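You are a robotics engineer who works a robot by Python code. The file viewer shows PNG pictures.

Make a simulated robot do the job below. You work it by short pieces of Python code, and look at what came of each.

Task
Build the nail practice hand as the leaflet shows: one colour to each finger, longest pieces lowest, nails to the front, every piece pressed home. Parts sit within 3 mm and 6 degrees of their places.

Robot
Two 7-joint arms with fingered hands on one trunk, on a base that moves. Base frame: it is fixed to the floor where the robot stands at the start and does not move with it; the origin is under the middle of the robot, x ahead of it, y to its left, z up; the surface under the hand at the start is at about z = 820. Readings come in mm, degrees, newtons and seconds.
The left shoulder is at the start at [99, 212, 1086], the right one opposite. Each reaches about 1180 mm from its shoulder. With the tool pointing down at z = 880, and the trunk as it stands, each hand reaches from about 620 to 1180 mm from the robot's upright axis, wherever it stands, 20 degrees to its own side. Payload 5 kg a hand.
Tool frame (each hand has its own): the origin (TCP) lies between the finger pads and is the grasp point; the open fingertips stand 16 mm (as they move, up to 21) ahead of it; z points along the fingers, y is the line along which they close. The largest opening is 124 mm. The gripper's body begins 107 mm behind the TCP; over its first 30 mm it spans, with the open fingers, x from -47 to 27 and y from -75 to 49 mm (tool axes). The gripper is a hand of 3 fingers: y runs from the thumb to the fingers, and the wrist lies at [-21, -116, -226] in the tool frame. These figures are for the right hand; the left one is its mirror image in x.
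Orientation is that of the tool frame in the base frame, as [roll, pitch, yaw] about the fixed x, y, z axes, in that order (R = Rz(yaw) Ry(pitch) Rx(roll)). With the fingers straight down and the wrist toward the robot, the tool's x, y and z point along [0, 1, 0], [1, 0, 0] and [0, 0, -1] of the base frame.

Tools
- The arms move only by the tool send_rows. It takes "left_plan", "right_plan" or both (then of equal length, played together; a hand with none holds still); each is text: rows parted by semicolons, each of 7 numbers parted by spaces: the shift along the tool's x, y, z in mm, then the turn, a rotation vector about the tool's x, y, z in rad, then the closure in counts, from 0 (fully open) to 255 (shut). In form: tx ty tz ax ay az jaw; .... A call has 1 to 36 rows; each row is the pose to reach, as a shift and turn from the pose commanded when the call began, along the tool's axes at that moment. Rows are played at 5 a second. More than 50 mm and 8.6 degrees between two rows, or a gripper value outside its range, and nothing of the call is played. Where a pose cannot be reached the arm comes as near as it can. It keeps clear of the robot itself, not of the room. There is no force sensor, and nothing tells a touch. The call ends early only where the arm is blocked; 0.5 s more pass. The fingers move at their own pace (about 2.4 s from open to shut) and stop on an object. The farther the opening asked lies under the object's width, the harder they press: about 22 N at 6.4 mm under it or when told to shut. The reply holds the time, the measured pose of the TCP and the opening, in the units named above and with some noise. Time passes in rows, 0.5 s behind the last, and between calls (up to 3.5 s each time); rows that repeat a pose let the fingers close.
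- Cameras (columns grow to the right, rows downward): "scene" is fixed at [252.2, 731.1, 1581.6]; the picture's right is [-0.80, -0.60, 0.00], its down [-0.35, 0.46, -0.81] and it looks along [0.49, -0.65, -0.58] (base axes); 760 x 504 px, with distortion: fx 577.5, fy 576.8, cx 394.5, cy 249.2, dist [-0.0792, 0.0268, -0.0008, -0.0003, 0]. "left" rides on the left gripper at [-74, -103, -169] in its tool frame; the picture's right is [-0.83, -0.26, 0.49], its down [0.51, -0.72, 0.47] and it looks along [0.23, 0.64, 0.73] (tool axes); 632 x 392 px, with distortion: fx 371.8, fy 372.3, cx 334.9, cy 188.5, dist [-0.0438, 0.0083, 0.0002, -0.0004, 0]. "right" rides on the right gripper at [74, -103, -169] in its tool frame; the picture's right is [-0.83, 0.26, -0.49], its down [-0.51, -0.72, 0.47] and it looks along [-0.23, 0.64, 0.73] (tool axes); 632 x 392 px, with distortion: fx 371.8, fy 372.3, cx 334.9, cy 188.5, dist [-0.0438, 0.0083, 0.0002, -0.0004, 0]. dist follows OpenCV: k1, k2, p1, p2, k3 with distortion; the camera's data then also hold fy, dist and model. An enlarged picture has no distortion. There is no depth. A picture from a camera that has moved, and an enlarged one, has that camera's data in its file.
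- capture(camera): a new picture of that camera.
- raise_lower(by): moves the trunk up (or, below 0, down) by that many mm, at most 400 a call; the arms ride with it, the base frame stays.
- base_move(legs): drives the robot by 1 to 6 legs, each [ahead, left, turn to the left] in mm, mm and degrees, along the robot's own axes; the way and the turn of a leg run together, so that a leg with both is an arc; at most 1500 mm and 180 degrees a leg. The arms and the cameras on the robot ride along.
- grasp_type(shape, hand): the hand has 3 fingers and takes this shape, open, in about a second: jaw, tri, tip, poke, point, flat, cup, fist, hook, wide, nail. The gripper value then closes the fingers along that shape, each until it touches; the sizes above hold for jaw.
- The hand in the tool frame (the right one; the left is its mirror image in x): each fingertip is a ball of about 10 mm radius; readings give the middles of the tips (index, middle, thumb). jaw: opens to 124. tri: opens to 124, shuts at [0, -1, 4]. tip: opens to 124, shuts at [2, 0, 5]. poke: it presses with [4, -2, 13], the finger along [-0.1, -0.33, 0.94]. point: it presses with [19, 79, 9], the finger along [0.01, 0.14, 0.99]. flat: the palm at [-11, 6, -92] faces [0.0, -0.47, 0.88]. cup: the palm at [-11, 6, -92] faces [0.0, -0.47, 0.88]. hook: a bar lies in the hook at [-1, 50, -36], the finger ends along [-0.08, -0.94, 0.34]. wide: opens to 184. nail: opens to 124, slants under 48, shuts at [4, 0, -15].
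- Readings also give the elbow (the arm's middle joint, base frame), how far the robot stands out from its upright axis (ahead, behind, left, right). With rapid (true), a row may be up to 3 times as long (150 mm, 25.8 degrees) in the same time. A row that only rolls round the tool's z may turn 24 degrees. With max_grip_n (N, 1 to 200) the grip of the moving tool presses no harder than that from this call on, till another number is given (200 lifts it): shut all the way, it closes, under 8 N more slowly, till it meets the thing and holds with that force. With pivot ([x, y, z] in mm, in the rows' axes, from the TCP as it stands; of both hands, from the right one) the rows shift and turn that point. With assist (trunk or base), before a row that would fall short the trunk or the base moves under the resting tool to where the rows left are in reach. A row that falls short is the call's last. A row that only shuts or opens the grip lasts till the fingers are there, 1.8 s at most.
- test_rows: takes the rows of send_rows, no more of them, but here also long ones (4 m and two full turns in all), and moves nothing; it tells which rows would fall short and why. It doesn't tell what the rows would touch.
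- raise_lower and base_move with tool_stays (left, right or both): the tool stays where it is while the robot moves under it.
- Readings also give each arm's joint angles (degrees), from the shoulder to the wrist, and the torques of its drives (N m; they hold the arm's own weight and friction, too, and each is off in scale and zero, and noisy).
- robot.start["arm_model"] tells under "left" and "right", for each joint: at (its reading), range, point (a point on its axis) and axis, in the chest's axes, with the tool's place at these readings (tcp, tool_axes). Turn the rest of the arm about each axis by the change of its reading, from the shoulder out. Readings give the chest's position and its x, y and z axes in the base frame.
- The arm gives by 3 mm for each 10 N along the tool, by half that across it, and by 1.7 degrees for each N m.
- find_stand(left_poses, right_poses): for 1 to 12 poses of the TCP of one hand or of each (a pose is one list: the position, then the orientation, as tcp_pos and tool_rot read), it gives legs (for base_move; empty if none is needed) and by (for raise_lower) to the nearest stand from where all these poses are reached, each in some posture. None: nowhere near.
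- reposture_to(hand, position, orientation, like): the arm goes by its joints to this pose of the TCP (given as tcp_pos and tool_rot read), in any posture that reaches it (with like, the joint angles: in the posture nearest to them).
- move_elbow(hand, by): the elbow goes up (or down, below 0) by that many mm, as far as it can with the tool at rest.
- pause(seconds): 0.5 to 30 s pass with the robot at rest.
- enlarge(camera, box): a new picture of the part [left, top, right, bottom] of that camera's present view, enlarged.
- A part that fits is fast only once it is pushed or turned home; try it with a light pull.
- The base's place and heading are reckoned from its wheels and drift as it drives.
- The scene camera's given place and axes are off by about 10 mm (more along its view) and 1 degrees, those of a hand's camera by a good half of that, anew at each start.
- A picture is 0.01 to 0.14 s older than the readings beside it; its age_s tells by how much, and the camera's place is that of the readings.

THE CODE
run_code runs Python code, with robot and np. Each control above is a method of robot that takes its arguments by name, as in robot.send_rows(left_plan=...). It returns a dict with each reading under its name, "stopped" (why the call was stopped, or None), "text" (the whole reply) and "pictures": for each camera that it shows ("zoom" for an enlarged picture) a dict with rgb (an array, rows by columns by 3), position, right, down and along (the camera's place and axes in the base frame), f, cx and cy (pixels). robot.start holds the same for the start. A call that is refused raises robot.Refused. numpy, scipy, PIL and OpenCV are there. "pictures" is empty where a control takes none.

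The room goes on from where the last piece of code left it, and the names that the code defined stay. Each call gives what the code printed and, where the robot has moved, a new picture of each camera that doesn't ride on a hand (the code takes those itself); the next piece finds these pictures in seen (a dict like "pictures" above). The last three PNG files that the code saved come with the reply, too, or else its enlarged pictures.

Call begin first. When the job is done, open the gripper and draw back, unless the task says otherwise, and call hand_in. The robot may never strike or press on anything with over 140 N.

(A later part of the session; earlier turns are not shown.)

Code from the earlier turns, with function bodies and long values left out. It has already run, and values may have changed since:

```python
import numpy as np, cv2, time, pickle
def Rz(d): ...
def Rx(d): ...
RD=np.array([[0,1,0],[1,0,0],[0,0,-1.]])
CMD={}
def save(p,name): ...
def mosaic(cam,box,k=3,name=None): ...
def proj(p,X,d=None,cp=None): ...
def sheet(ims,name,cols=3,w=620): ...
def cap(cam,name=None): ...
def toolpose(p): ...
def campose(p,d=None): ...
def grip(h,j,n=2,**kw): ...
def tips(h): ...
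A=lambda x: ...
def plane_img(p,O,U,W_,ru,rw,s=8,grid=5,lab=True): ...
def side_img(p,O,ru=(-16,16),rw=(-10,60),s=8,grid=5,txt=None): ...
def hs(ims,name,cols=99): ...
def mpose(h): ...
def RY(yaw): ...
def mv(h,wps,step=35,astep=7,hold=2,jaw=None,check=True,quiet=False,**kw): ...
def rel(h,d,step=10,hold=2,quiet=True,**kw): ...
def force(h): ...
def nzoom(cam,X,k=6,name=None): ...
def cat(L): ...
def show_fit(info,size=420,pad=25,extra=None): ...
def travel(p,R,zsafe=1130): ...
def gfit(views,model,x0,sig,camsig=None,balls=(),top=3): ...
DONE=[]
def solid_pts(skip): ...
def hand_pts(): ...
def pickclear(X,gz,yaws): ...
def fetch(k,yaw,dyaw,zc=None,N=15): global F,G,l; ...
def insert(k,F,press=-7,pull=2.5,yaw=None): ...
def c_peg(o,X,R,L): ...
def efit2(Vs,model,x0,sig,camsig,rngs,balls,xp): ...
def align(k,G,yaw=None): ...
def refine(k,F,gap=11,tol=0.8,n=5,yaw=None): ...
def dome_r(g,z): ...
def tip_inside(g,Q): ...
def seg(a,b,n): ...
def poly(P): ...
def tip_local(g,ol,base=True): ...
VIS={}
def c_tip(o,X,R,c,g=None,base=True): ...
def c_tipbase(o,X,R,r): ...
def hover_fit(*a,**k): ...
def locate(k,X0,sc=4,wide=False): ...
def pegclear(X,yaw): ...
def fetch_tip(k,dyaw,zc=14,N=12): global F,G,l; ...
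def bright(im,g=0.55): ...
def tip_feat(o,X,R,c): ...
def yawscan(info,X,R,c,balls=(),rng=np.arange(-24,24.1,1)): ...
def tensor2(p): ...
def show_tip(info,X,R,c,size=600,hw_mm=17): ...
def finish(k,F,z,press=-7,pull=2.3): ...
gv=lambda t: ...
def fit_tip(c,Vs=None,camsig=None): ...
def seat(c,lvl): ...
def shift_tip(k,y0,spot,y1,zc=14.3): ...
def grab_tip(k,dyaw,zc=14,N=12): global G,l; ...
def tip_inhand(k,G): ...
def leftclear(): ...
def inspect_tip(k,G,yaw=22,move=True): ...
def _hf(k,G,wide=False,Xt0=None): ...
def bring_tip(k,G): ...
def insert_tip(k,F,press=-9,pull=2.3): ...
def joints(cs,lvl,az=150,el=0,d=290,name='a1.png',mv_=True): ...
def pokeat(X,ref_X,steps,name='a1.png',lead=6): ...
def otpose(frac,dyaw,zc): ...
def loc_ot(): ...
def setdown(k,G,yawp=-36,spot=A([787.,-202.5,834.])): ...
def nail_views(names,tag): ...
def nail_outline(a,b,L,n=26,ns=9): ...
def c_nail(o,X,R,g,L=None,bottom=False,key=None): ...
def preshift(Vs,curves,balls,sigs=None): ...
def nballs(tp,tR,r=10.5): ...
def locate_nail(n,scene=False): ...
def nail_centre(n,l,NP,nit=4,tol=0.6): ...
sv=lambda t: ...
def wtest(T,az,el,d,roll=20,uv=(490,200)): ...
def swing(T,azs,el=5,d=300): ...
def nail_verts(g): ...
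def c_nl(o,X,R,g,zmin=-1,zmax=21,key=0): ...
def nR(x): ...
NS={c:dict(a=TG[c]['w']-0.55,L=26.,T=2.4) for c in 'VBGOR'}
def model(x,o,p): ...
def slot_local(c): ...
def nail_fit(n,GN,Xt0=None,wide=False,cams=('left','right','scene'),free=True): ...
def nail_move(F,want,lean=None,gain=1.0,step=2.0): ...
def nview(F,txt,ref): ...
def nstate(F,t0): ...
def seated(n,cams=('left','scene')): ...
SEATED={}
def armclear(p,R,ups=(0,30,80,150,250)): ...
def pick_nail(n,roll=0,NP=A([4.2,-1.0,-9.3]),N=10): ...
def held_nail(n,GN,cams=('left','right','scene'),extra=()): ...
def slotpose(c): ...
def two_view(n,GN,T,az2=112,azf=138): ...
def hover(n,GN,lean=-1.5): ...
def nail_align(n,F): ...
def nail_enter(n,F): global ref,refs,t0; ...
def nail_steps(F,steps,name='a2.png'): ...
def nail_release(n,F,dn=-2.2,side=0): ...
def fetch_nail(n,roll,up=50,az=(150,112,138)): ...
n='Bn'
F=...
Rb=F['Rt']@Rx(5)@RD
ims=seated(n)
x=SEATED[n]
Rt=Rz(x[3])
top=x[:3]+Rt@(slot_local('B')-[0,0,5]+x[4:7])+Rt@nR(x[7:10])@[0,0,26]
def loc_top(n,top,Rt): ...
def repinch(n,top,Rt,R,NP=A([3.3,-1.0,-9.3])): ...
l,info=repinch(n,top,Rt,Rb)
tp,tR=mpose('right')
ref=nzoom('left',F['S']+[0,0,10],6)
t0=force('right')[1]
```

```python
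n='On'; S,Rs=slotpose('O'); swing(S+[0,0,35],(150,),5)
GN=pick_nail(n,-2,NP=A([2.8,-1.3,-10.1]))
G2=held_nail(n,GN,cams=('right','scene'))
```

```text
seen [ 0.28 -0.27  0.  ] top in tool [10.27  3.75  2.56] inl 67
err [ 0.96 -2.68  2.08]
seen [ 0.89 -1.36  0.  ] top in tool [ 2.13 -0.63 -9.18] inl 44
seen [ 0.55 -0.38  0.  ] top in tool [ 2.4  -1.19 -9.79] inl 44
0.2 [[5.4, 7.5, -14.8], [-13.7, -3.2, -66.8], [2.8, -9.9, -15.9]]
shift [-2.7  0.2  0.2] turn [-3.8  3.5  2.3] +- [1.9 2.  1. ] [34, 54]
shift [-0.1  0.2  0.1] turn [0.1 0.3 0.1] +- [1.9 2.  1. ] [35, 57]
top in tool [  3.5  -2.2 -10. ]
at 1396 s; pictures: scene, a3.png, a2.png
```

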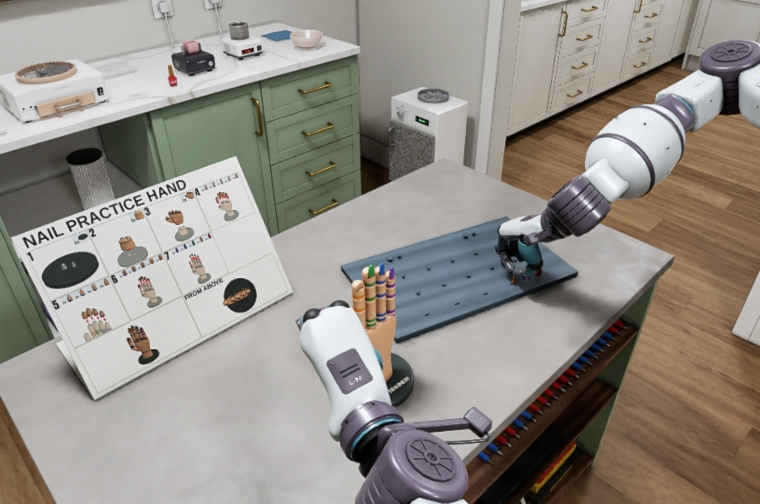

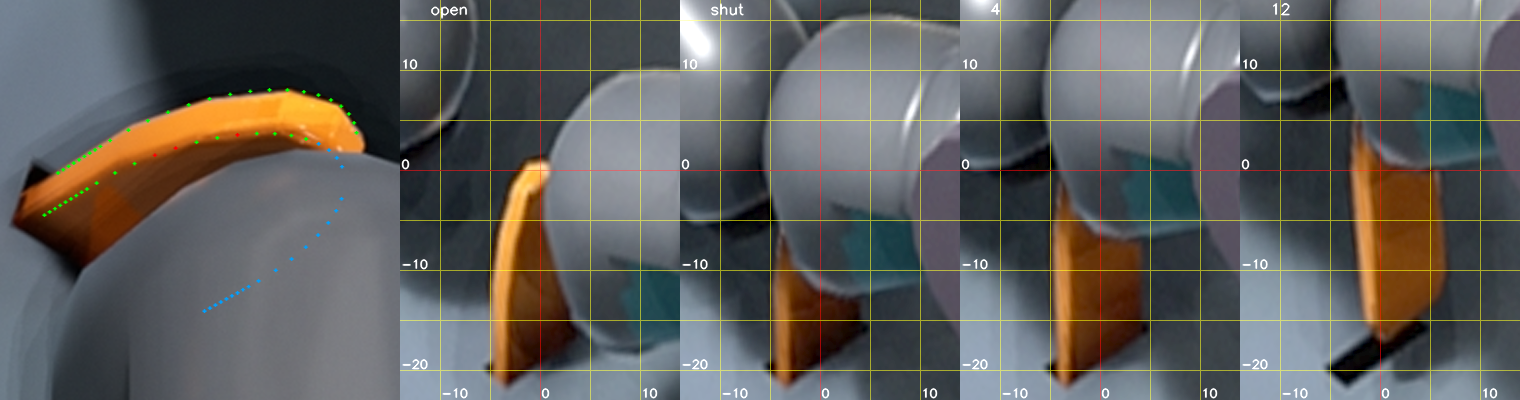

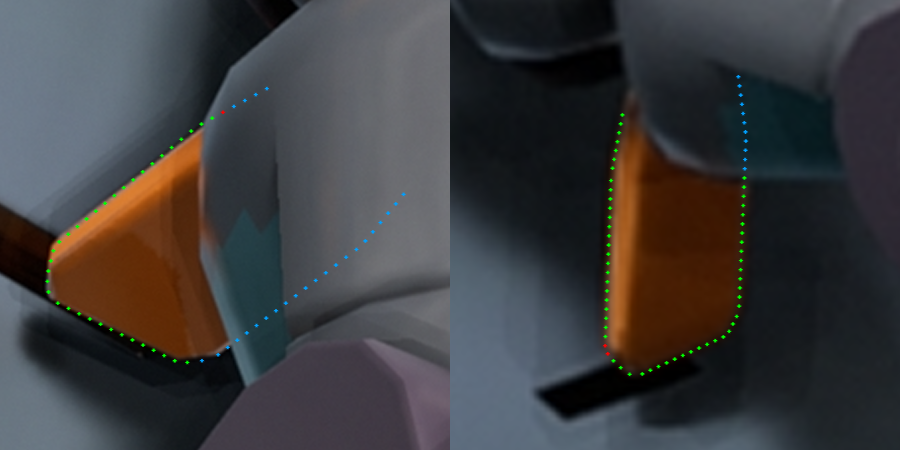

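```python
def carry_nail(n,GN,up=50,az=(112,138)):
    S,Rs=slotpose(n[0]); rel('right',[0,0,30],step=8,hold=0); Rt=Rs@GN['R'].T
    travel(S+Rs@[-4,0,up]-Rt@GN['p'],Rt,1160); print(leftclear())
    GN=held_nail(n,GN); GN=two_view(n,GN,S+[0,0,up-10],az[0])
    swing(S+[0,0,8],(125,az[1]),5); return GN
GN=carry_nail(n,G2)
F=hover(n,GN)
```

```text
(130, 76)
shift [ 2.4 -1.3  0. ] turn [ 1.9 -0.5  2.6] +- [0.7 0.9 0.8] [75, 29, 59]
shift [ 0.3 -0.3 -0.1] turn [-0.  0.  0.] +- [0.7 0.9 0.8] [77, 28, 57]
top in tool [ 2.5  0.1 -9. ]
shift [-0.8 -0.4  1. ] turn [-0.8 -0.8 -1.5] +- [0.6 0.5 0.4] [73, 29, 56, 71]
shift [-0.3  0.2  0.2] turn [-0.2 -0.1 -0.1] +- [0.5 0.5 0.4] [72, 30, 58, 65]
top in tool [  3.4  -1.1 -10.4]
hand rpy [ 1.12 -4.02 -9.46]
nail-slot [-1.    1.84 17.88] +- [0.1  0.1  0.08] top leans back/left, yaw [-4.3  1.4 -0.7] tip moved [-0.  -0.1 -0.5 -1. ] inl [203, 164, 201]
(117, 80)
at 1413 s; pictures: scene, a2.png, a1.png
```

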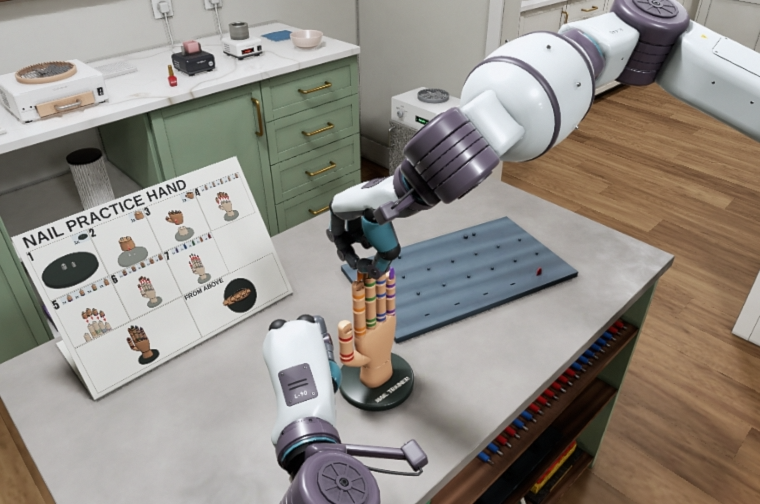

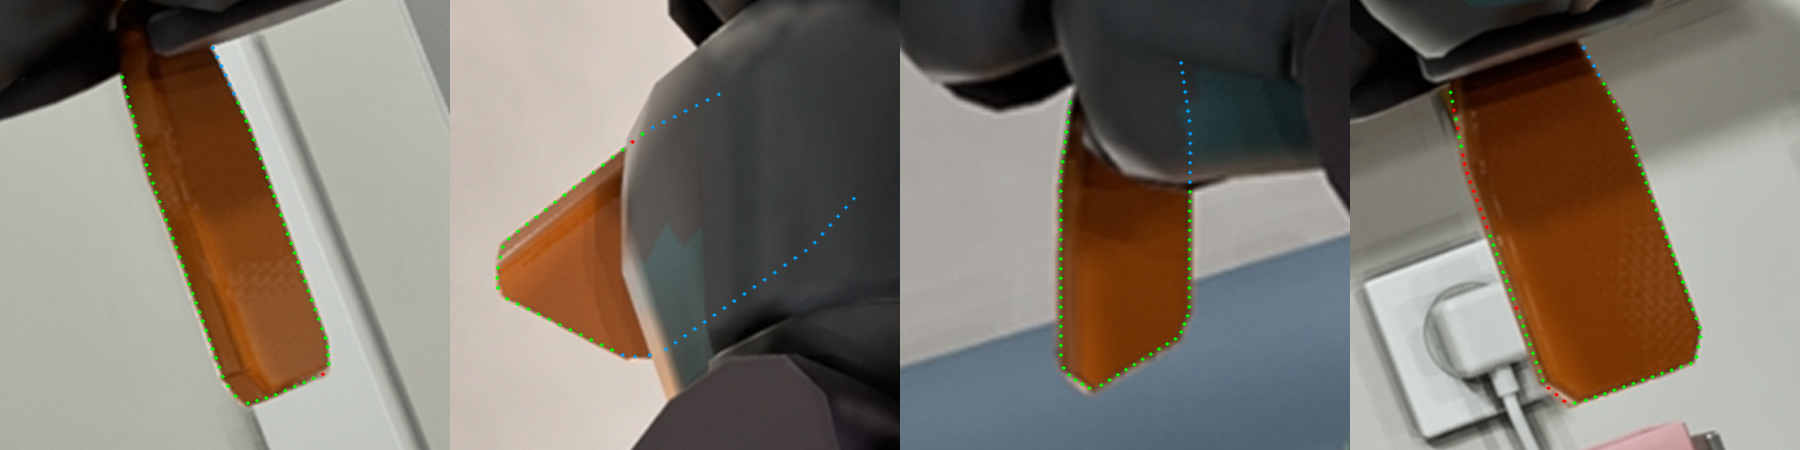

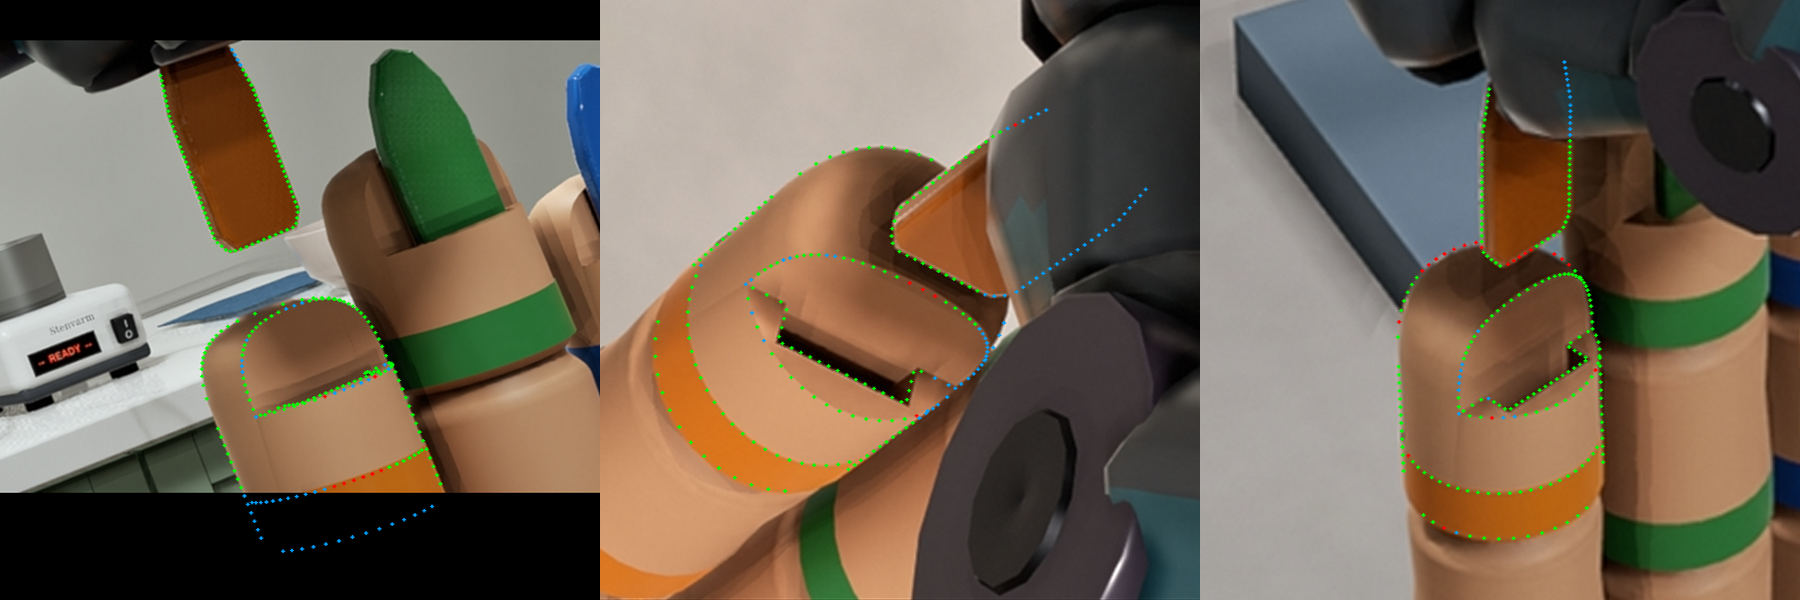

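```python
w0=nzoom('left',F['S']+[0,-10,40],2.5)
F=nail_align(n,F)
w1=nzoom('left',F['S']+[0,-10,30],2.5); w2=nzoom('right',F['S']+[0,-10,30],2.5)
sheet([bright(w['rgb'],0.6) for w in (w0,w1,w2)],'a2.png',3,632)
```

```text
nail-slot [-1.54 -0.68  9.69] +- [0.11 0.1  0.09] top leans back/left, yaw [-2.3  0.4 -0.6] tip moved [-0.1 -0.2 -0.7 -0.2] inl [218, 159, 183]
nail-slot [-1.81 -0.43  3.69] +- [0.1  0.1  0.08] top leans back/left, yaw [-1.1 -0.4 -1.4] tip moved [ 0.5 -0.4 -0.  -0.4] inl [208, 148, 177]
nail-slot [-0.56 -0.51  2.93] +- [0.1  0.1  0.08] top leans back/left, yaw [-1.3  0.  -1.4] tip moved [0.2 0.1 0.1 0. ] inl [217, 141, 179]
nail-slot [-1.8   1.64  3.02] +- [0.13 0.11 0.09] top leans back/left, yaw [ 1.7 -2.1 -1.2] tip moved [ 0.8 -0.8 -0.6  0.4] inl [210, 66, 157]
nail-slot [-2.13  1.27  2.87] +- [0.13 0.11 0.11] top leans back/left, yaw [ 5.2 -4.4 -1.1] tip moved [-0.  -0.  -0.  -0.2] inl [200, 65, 159]
nail-slot [-0.32 -1.3   2.79] +- [0.14 0.12 0.09] top leans back/left, yaw [ 3.1 -1.6  1.4] tip moved [ 0.6  0.3  0.1 -0.6] inl [203, 53, 170]
nail-slot [-0.15 -1.38  2.8 ] +- [0.11 0.1  0.09] top leans back/left, yaw [ 2.1 -0.1  1.4] tip moved [0.3 0.6 0.4 0. ] inl [204, 127, 171]
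nail-slot [-0.18 -1.09  2.79] +- [0.1  0.1  0.09] top leans back/left, yaw [2.3 0.2 1.4] tip moved [ 0.   0.6 -0.1 -0.1] inl [210, 134, 176]
at 1422 s; pictures: scene, a1.png, a2.png
```

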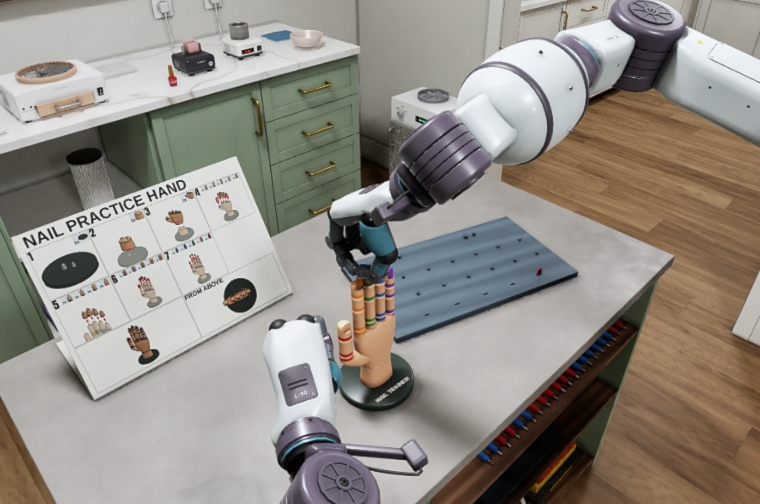

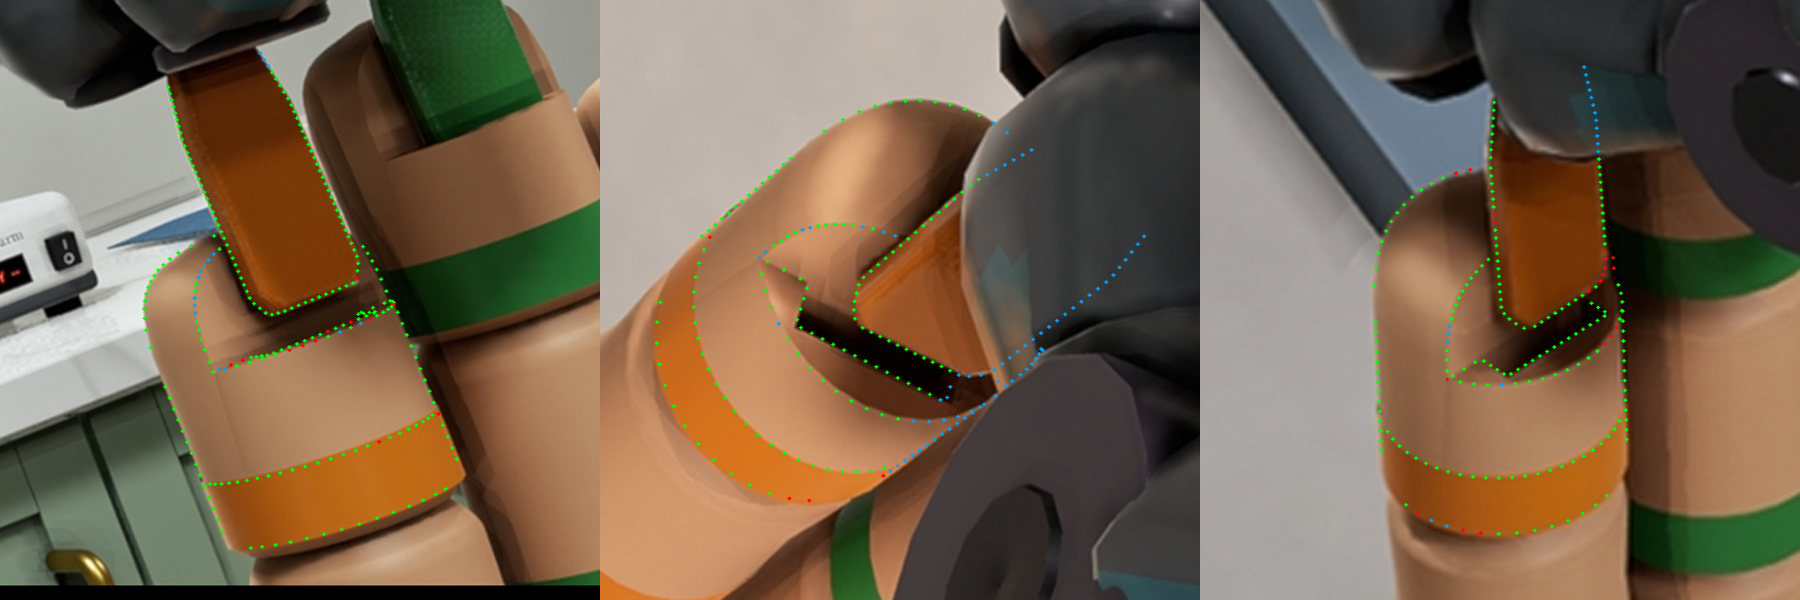

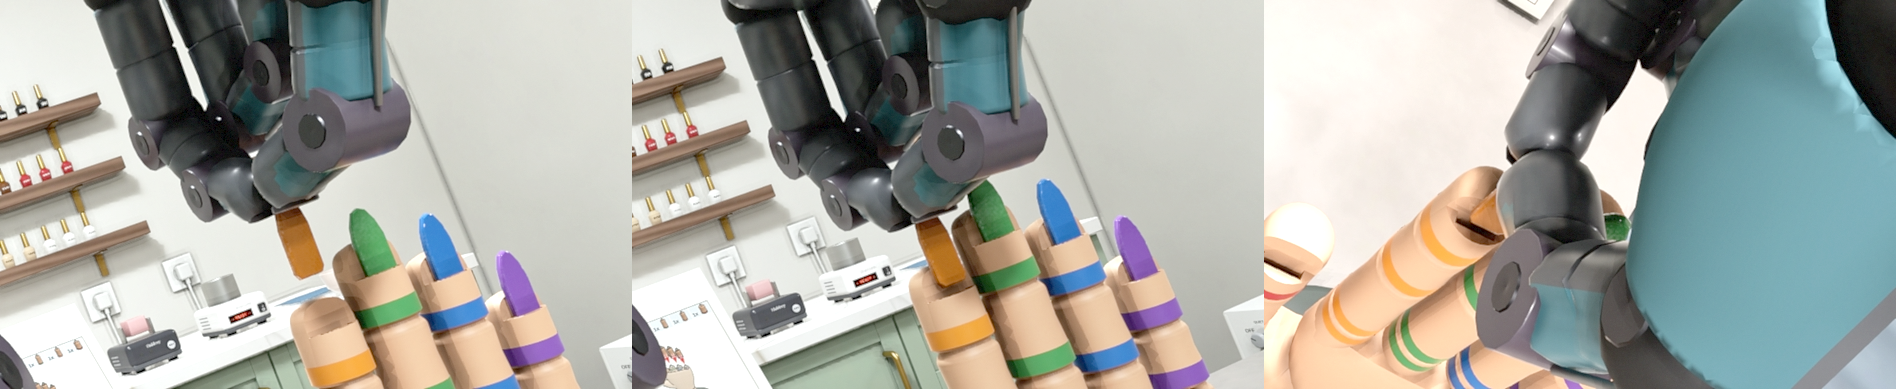

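```python
rel('right',F['Rt']@[-2.5,0.5,0],step=1,hold=3)
F=nail_fit(n,F['G'],None,wide=True); print(F['G']['p']+F['G']['R']@[0,0,26],F['Xt'])
sheet(show_fit(F['info'],600),'a1.png',3,600)
```

```text
nail-slot [-0.6   0.78  4.  ] +- [0.11 0.11 0.08] top leans back/left, yaw [ 1.6 -0.8  0.6] tip moved [ 0.5 -0.5 -1.  -1.3] inl [216, 135, 166]
[ 3.01 -0.59 -8.15] [ 671.52  215.88 1035.62   -7.51]
at 1423 s; pictures: scene, a1.png
```

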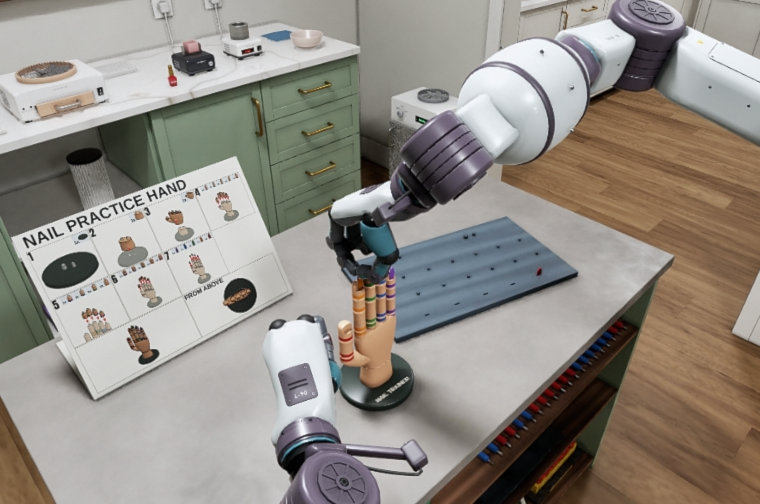

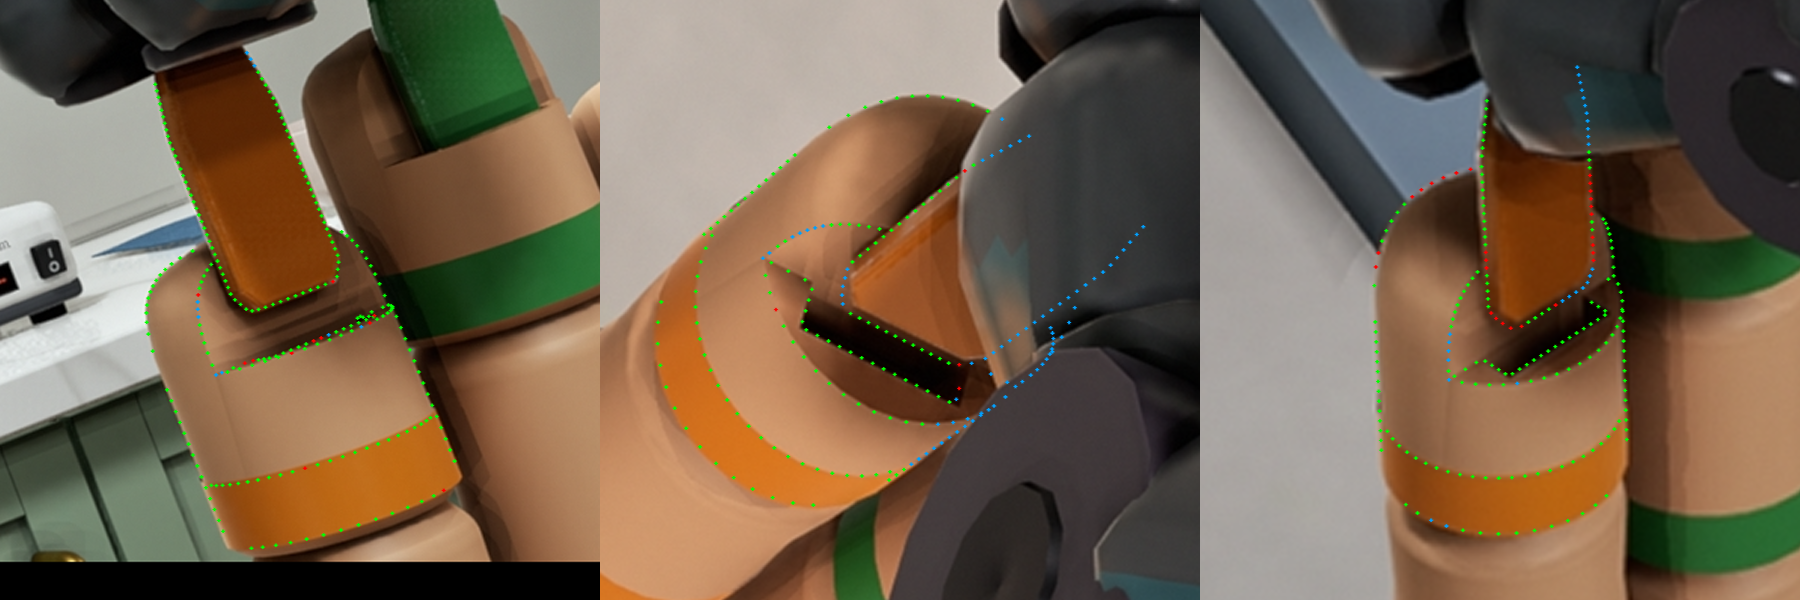

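```python
def best_fit(n,G,Xt,shifts=(0,0.8,-0.8)):
    tp,tR=mpose('right'); u=tR.T@(Rz(138)@[-1,0,0]); best=None
    for s in shifts:
        Fi=nail_fit(n,dict(p=G['p']+u*s,R=G['R']),Xt); sc=sum(int(f['inl'].sum()) for f in Fi['info'])
        if best is None or sc>best[0]: best=(sc,Fi)
    return best[1]
F=best_fit(n,F['G'],F['Xt'],(0.6,1.0,0.3)); print(F['d'],F['ang'],F['G']['p']+F['G']['R']@[0,0,26])
sheet(show_fit(F['info'],600),'a1.png',3,600)
```

```text
nail-slot [-0.61  0.78  4.  ] +- [0.11 0.11 0.09] top leans back/left, yaw [ 1.5 -0.8  0.3] tip moved [ 0.2 -0.1 -0.2  0. ] inl [218, 137, 165]
nail-slot [0.02 0.36 3.95] +- [0.1  0.1  0.08] top leans back/left, yaw [-0.   0.2  0.5] tip moved [ 0.1 -0.1 -0.2 -0. ] inl [217, 141, 182]
nail-slot [-0.62  0.78  4.  ] +- [0.11 0.11 0.09] top leans back/left, yaw [ 1.6 -0.8  0.4] tip moved [ 0.2 -0.1 -0.2 -0. ] inl [216, 136, 166]
[0.02 0.36 3.95] [-0.03  0.21  0.52] [ 3.01 -0.58 -7.94]
at 1423 s; pictures: a1.png
```

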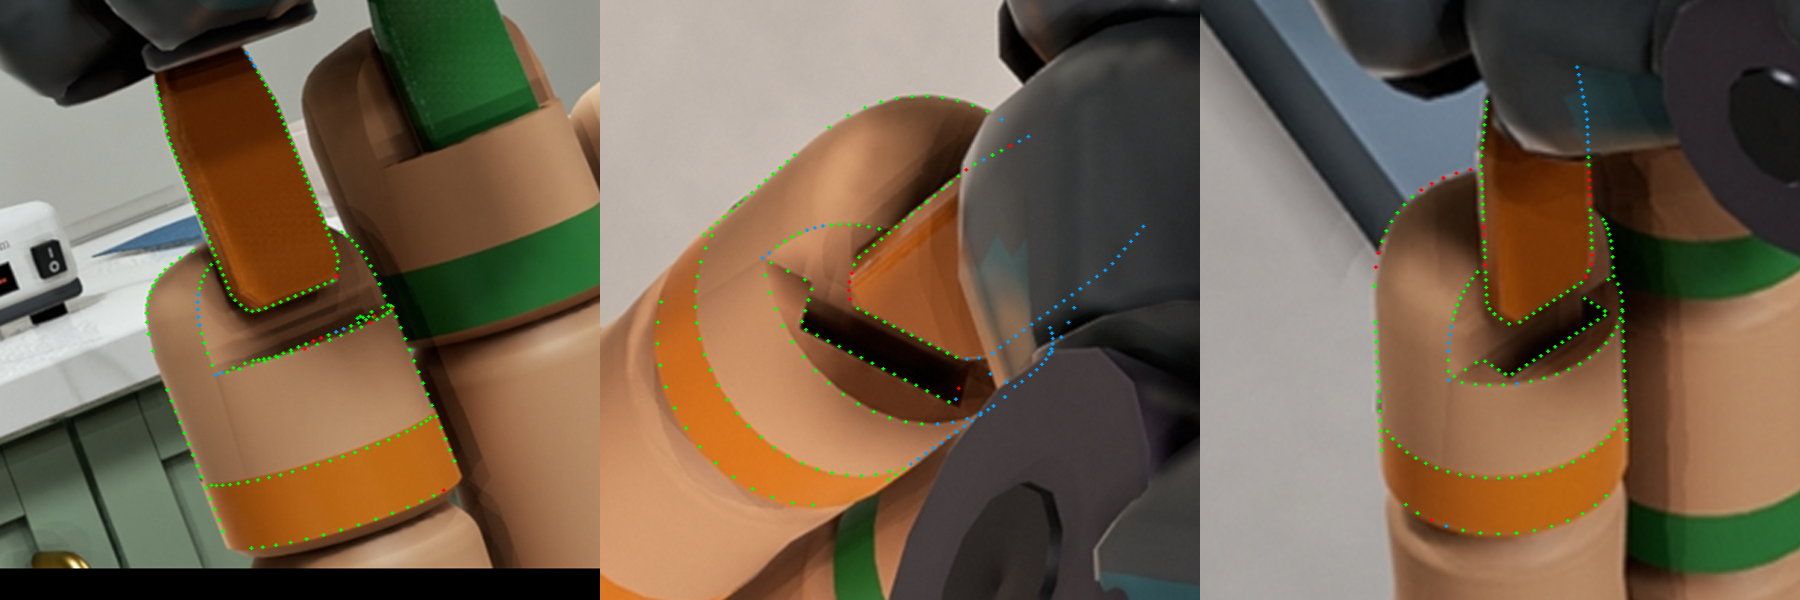

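```python
nail_enter(n,F)
```

```text
cmd [-0.8 -0.9  1.4] meas [-0.9 -0.3  3.5] F [-0. -0. -0.] [[7.7, 6.9, -15.1], [2.9, -10.3, -15.9]]
cmd [-0.5 -1.  -1. ] meas [-0.8  0.5  0.5] F [ 0.1 -0.4  0.2] [[7.7, 6.9, -15.1], [2.9, -10.3, -15.9]]
cmd [-0.4 -1.  -3.3] meas [-1.   0.1 -3.2] F [-0.1  0.3 -0. ] [[7.7, 6.9, -15.1], [2.9, -10.3, -15.9]]
cmd [-0.4 -1.  -5.6] meas [-0.8  0.7 -3.5] F [ 0.8  0.1 -0.8] [[7.7, 6.9, -15.1], [2.9, -10.3, -15.9]]
at 1428 s; pictures: scene, a1.png
```

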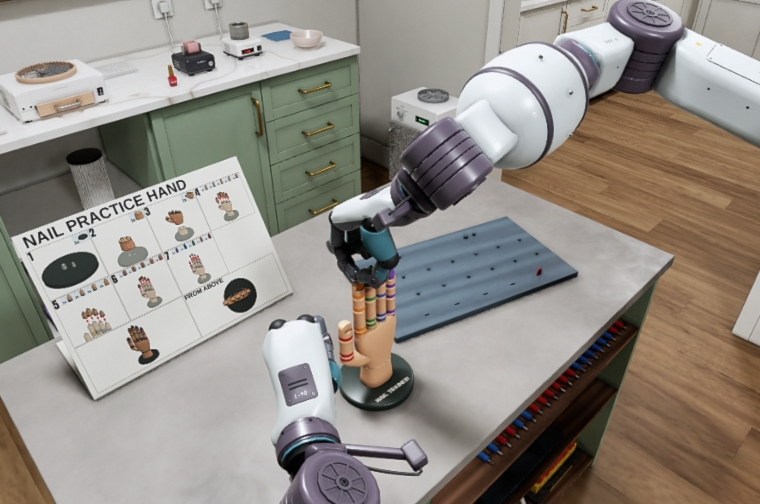

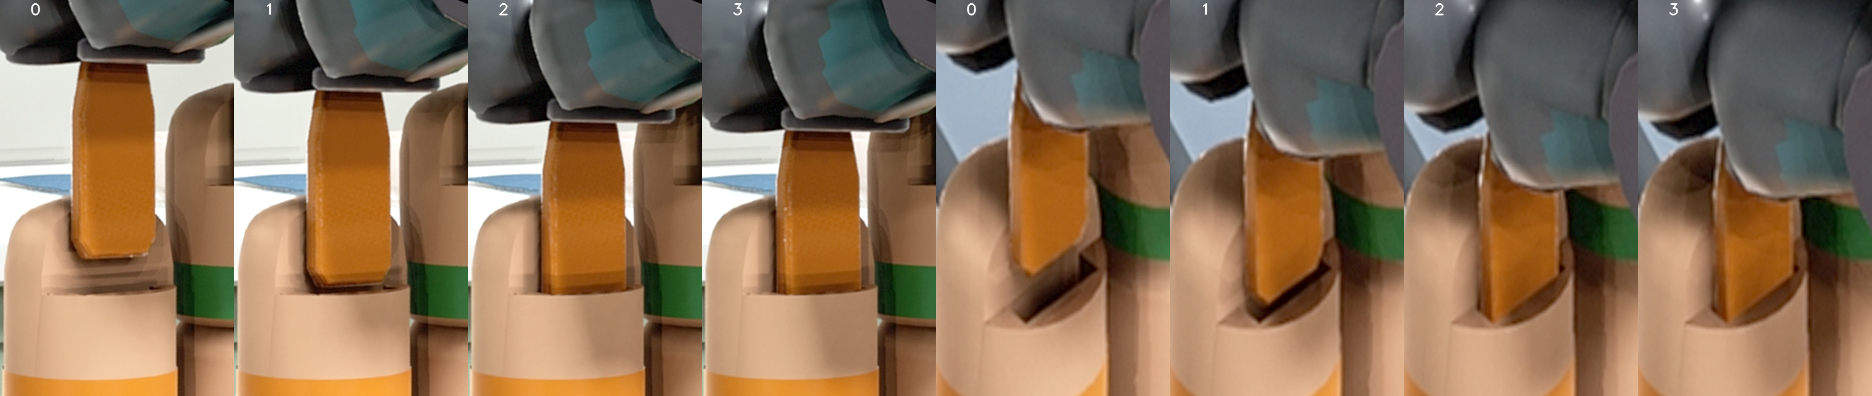

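```python
nail_steps(F,[[0,0,-2.5],[0.2,0,-2.5],[0.3,0,-2.2],[0.3,0,-1.8]],'a1.png')
w1=nzoom('left',F['S']+[0,-10,30],2.5); save(bright(w1['rgb'],0.6),'a3.png')
nail_steps(F,[[-0.8,0,7],[0,0,2],[0,0,1.5]],'a2.png')
```

```text
cmd [-0.4 -1.  -8.1] meas [-1.9  1.  -5.1] F [1.5 0.  2.7] [[7.7, 6.9, -15.1], [4.3, -10.0, -15.3]]
cmd [ -0.2  -1.  -10.6] meas [-1.8  0.7 -5.6] F [1.5 1.1 5.5] [[6.0, 7.0, -14.3], [3.3, -10.9, -16.5]]
cmd [  0.1  -1.  -12.8] meas [ -1.3  -0.2 -10.4] F [-0.5 -0.5  2.5] [[6.8, 6.2, -15.5], [3.3, -10.9, -16.5]]
cmd [  0.4  -1.  -14.6] meas [  0.4  -0.1 -13.9] F [0.6 0.4 0.8] [[7.1, 5.3, -15.8], [2.4, -8.6, -16.6]]
cmd [-0.4 -1.  -7.6] meas [-1.4 -0.5 -6.5] F [-0.7 -0.7 -0.7] [[7.1, 5.3, -15.8], [3.0, -8.3, -15.7]]
cmd [-0.4 -1.  -5.6] meas [-2.2  0.  -4.8] F [-0.7  0.2 -1. ] [[7.1, 5.3, -15.8], [3.0, -8.3, -15.7]]
cmd [-0.4 -1.  -4.1] meas [-1.5  0.7 -3.6] F [-0.4  0.3  0.3] [[7.1, 5.3, -15.8], [3.0, -8.3, -15.7]]
at 1439 s; pictures: scene, a1.png, a3.png, a2.png
```

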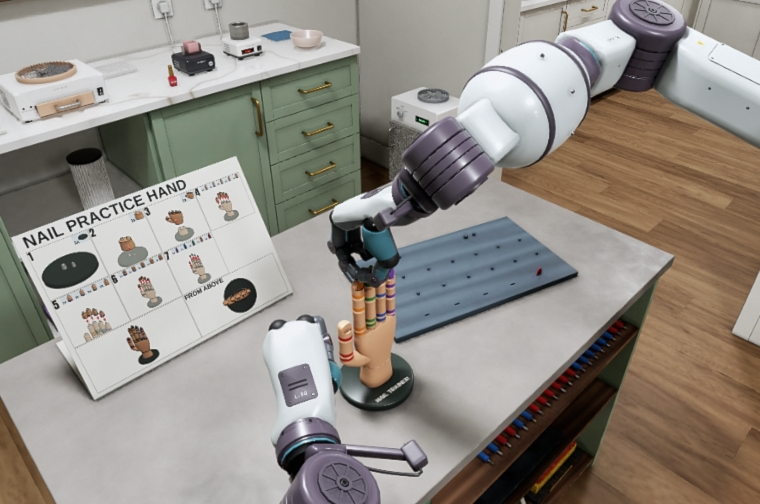

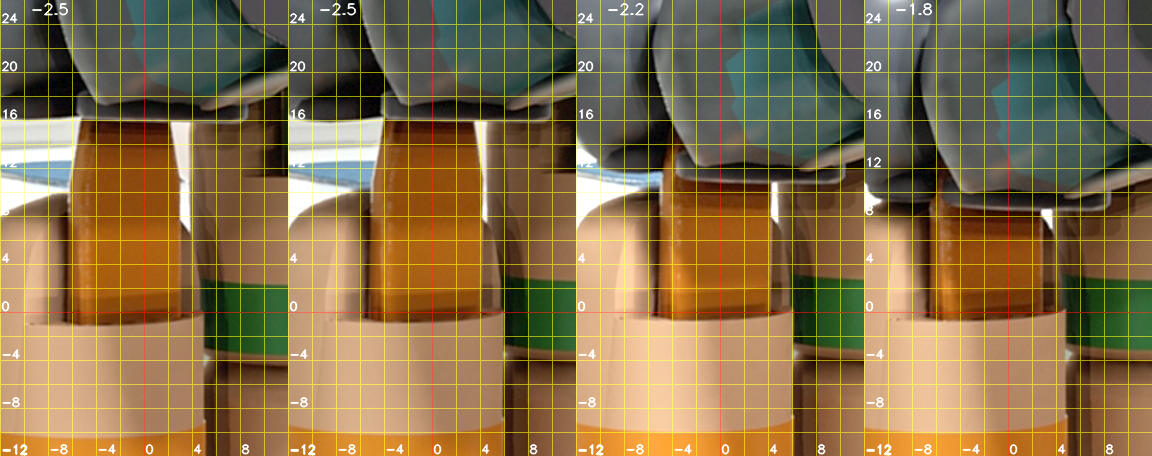

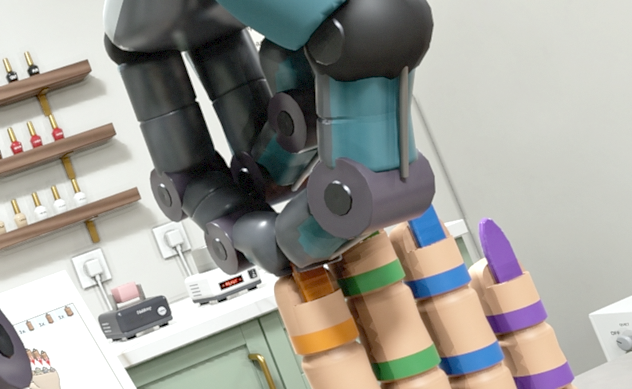

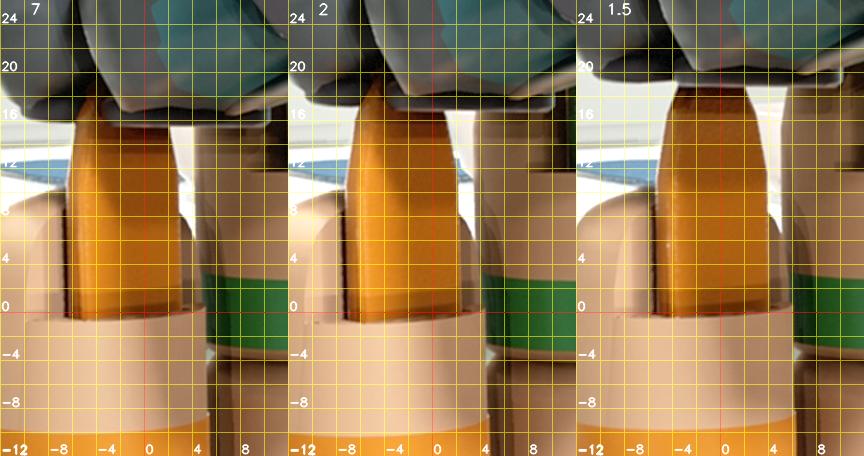

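```python
grip('right',222,4); rel('right',F['Rt']@[0,0.5,14],step=3,hold=0); rel('right',F['Rt']@[0,1,20],step=10,hold=2)
ims=seated(n)+seated('Gn'); x=SEATED[n]; Rt=Rz(x[3]); top=x[:3]+Rt@(slot_local('O')-[0,0,5]+x[4:7])+Rt@nR(x[7:10])@[0,0,26]; print(top)
sheet(ims,'a1.png',4,480)
```

```text
On tip off [ 0.6  0.2 -0.4 -0.5] nail vs 5 mm seat [-0.29 -0.02 -0.2 ] tilts/yaw [-1.2  0.   2.4] inl [160, 174]
Gn tip off [ 0.4 -0.5 -0.8 -1.2] nail vs 5 mm seat [-0.06  0.04 -0.19] tilts/yaw [-1.8 -2.4 -4.7] inl [181, 121]
[ 666.12  217.66 1073.41]
at 1443 s; pictures: scene, a1.png
```

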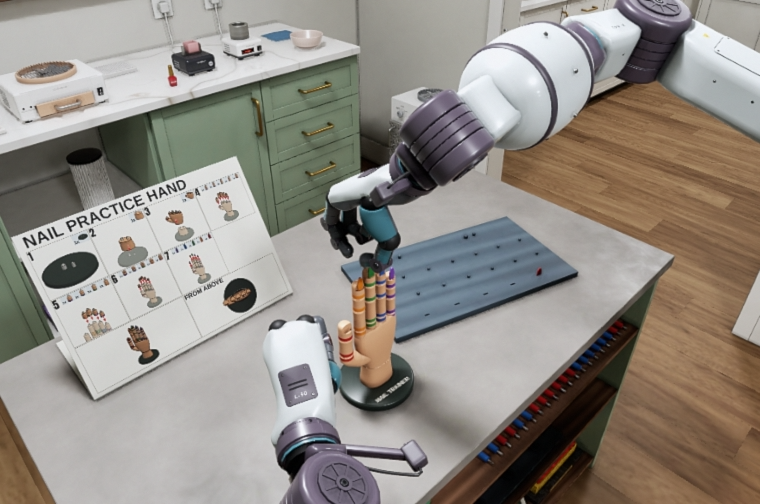

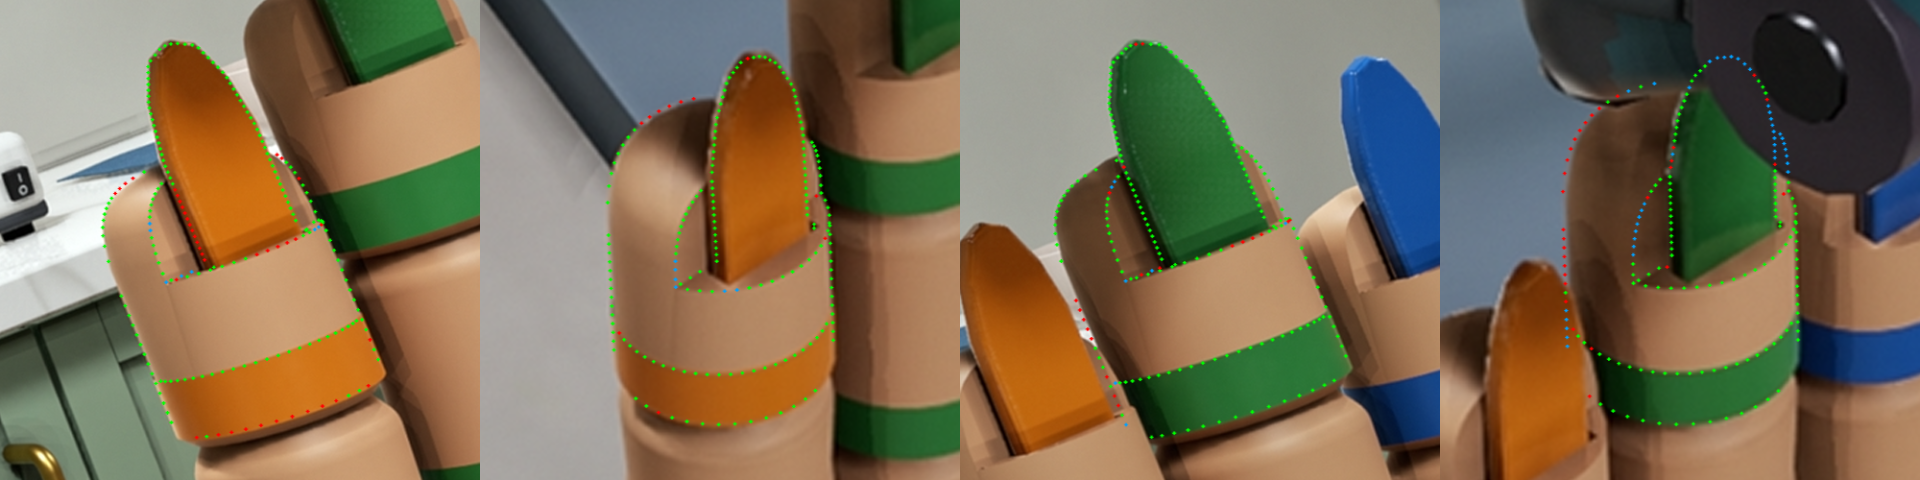

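```python
Rb=Rt@Rx(-2)@RD
mv('right',[(CMD['right'][0],Rb)],quiet=True,hold=1,astep=4)
l,info=repinch(n,top,Rt,Rb,NP=A([3.0,-1.2,-9.8]))
w=grip('right',255,6,max_grip_n=10); print(tips('right').tolist())
tp,tR=mpose('right'); F['S']=top-[0,0,20.8]; F['Rt']=Rt; F['G']=dict(p=tR.T@(top-[0,0,26]-tp),R=tR.T@Rt)
ref=nzoom('left',F['S']+[0,0,10],6); ref['cp']=campose(ref); t0=force('right')[1]; nstate(F,t0)
nail_steps(F,[[0,0,-2.0],[0,0,-1.5],[0,0,3.5],[0,0,1.5],[0,0,1.5],[0,0,-2.2]],'a2.png')
```

```text
seen [-1.03  0.14 -0.  ] top in tool [ 2.   -2.64  0.34] 136
[-1.58 -1.18 -0.09]
seen [-1.34  0.28 -0.  ] top in tool [ 2.35 -1.25 -9.63] 132
[[6.1, 6.3, -13.9], [-13.1, -3.8, -68.2], [2.1, -10.3, -16.5]]
cmd [ 0.3 -1.8 -5.8] meas [ 0.   0.  -5.2] F [-0. -0. -0.] [[6.1, 6.3, -13.9], [2.1, -10.3, -16.5]]
cmd [ 0.3 -1.8 -7.8] meas [-0.5  0.2 -5.8] F [-1.3 -0.2  2.1] [[6.1, 6.3, -13.9], [3.4, -9.6, -17.0]]
cmd [ 0.3 -1.8 -9.3] meas [-1.3  0.3 -5.8] F [0.7 0.2 2.7] [[6.1, 6.3, -13.9], [3.4, -9.6, -17.0]]
cmd [ 0.3 -1.8 -5.8] meas [-0.9  0.8 -5.7] F [-1.6 -0.1 -1.4] [[6.9, 6.4, -14.1], [3.4, -9.6, -17.0]]
cmd [ 0.3 -1.8 -4.3] meas [-1.5 -0.  -4.8] F [-1.  -0.8 -2.4] [[7.2, 7.1, -15.0], [3.1, -9.9, -15.2]]
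cmd [ 0.3 -1.8 -2.8] meas [ 0.3 -0.3 -2.3] F [ 0.2 -0.7 -1.3] [[7.3, 5.1, -15.1], [2.6, -8.5, -17.0]]
cmd [ 0.3 -1.8 -5. ] meas [-1.2  0.5 -2.4] F [-0.8  0.   2.6] [[7.3, 5.1, -15.1], [2.6, -8.5, -17.0]]
at 1458 s; pictures: scene, a2.png
```

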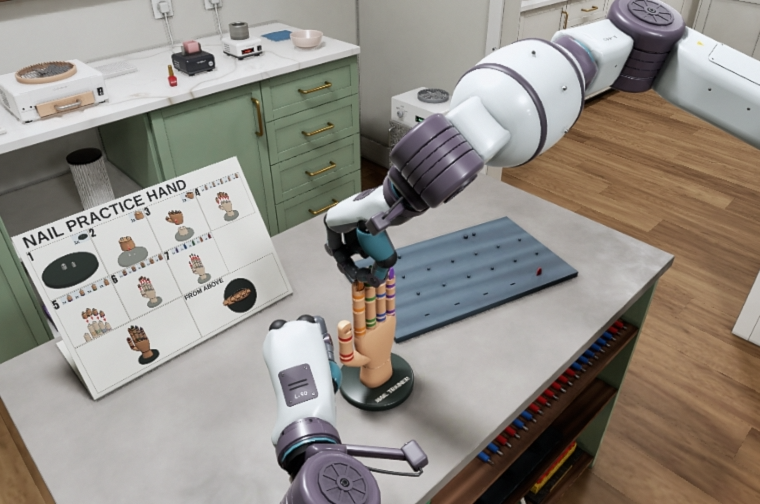

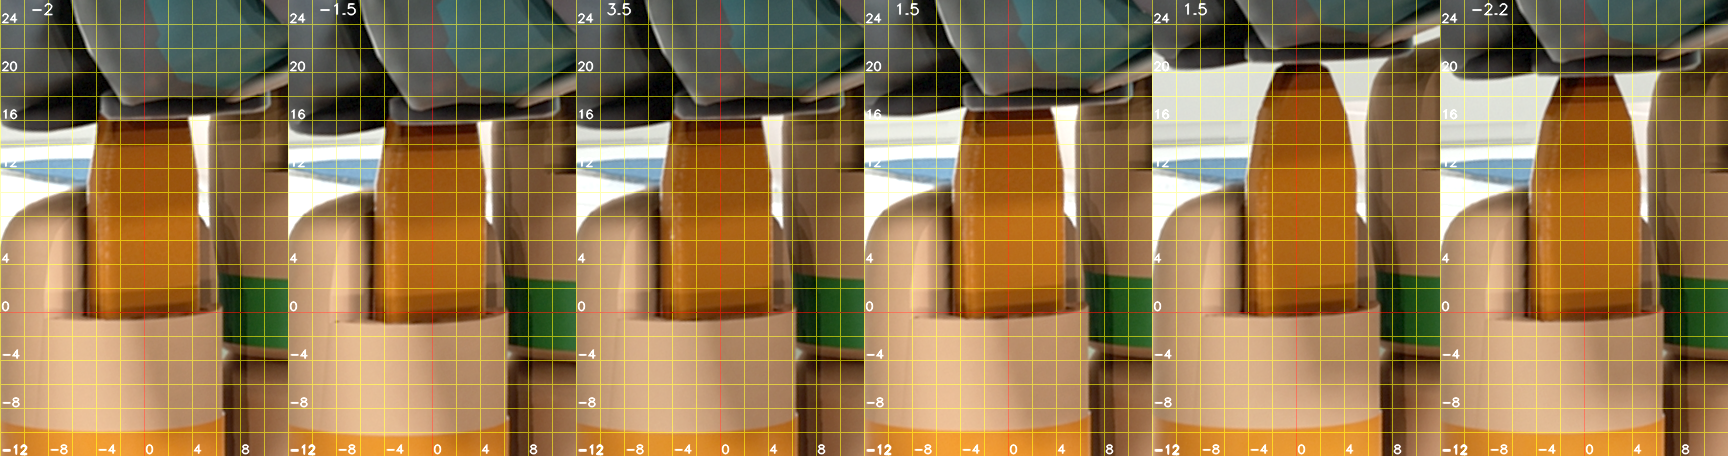

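```python
rel('right',[0,0,8],step=2,hold=1); rel('right',[0,0,45],step=12,hold=0); DONE.append('On')
Rq=RY(-7.3); pq=A([668,235,1125.])
mv('right',[(pq,Rq)],quiet=True,hold=2)
T=pq+[0,0,45]
print([wtest(T,az,2,330) for az in (165,85)])
swing(T,(138,150,163),2,330)
def prof(U):
    tp,tR=mpose('right'); m=mosaic('left',None or (lambda uv:[uv[0]-75,uv[1]-85,uv[0]+75,uv[1]+85])(proj(cap('left'),tp+[0,0,55])),3.5)
    return bright(plane_img(m,tp,tR@A(U),[0,0,1],(-60,60),(-10,120),6,10),0.6)
P1=[prof([-1,0,0])]; w=grip('right',222,5); P1.append(prof([-1,0,0])); print(tips('right').tolist(),leftclear())
hs(P1,'a1.png')
```

```text
[{'p': [560.0, 361.0, 1165.0], 'q': [-34.0, 79.0, 59.0, 140.0, 164.0, 33.0, -72.0], 'e': 1, 'm': 0, 'low': 268, 'model': 196, 'right': 37}, {'p': [773.0, 364.0, 1165.0], 'q': [98.0, 37.0, -28.0, 38.0, 139.0, -101.0, -65.0], 'e': 0, 'm': 14, 'low': 200, 'model': 194, 'right': 96}]
[[4.4, 18.3, -13.7], [-12.6, -4.3, -56.6], [2.8, -19.7, -16.4]] (194, 40)
at 1469 s; pictures: scene, a1.png
```

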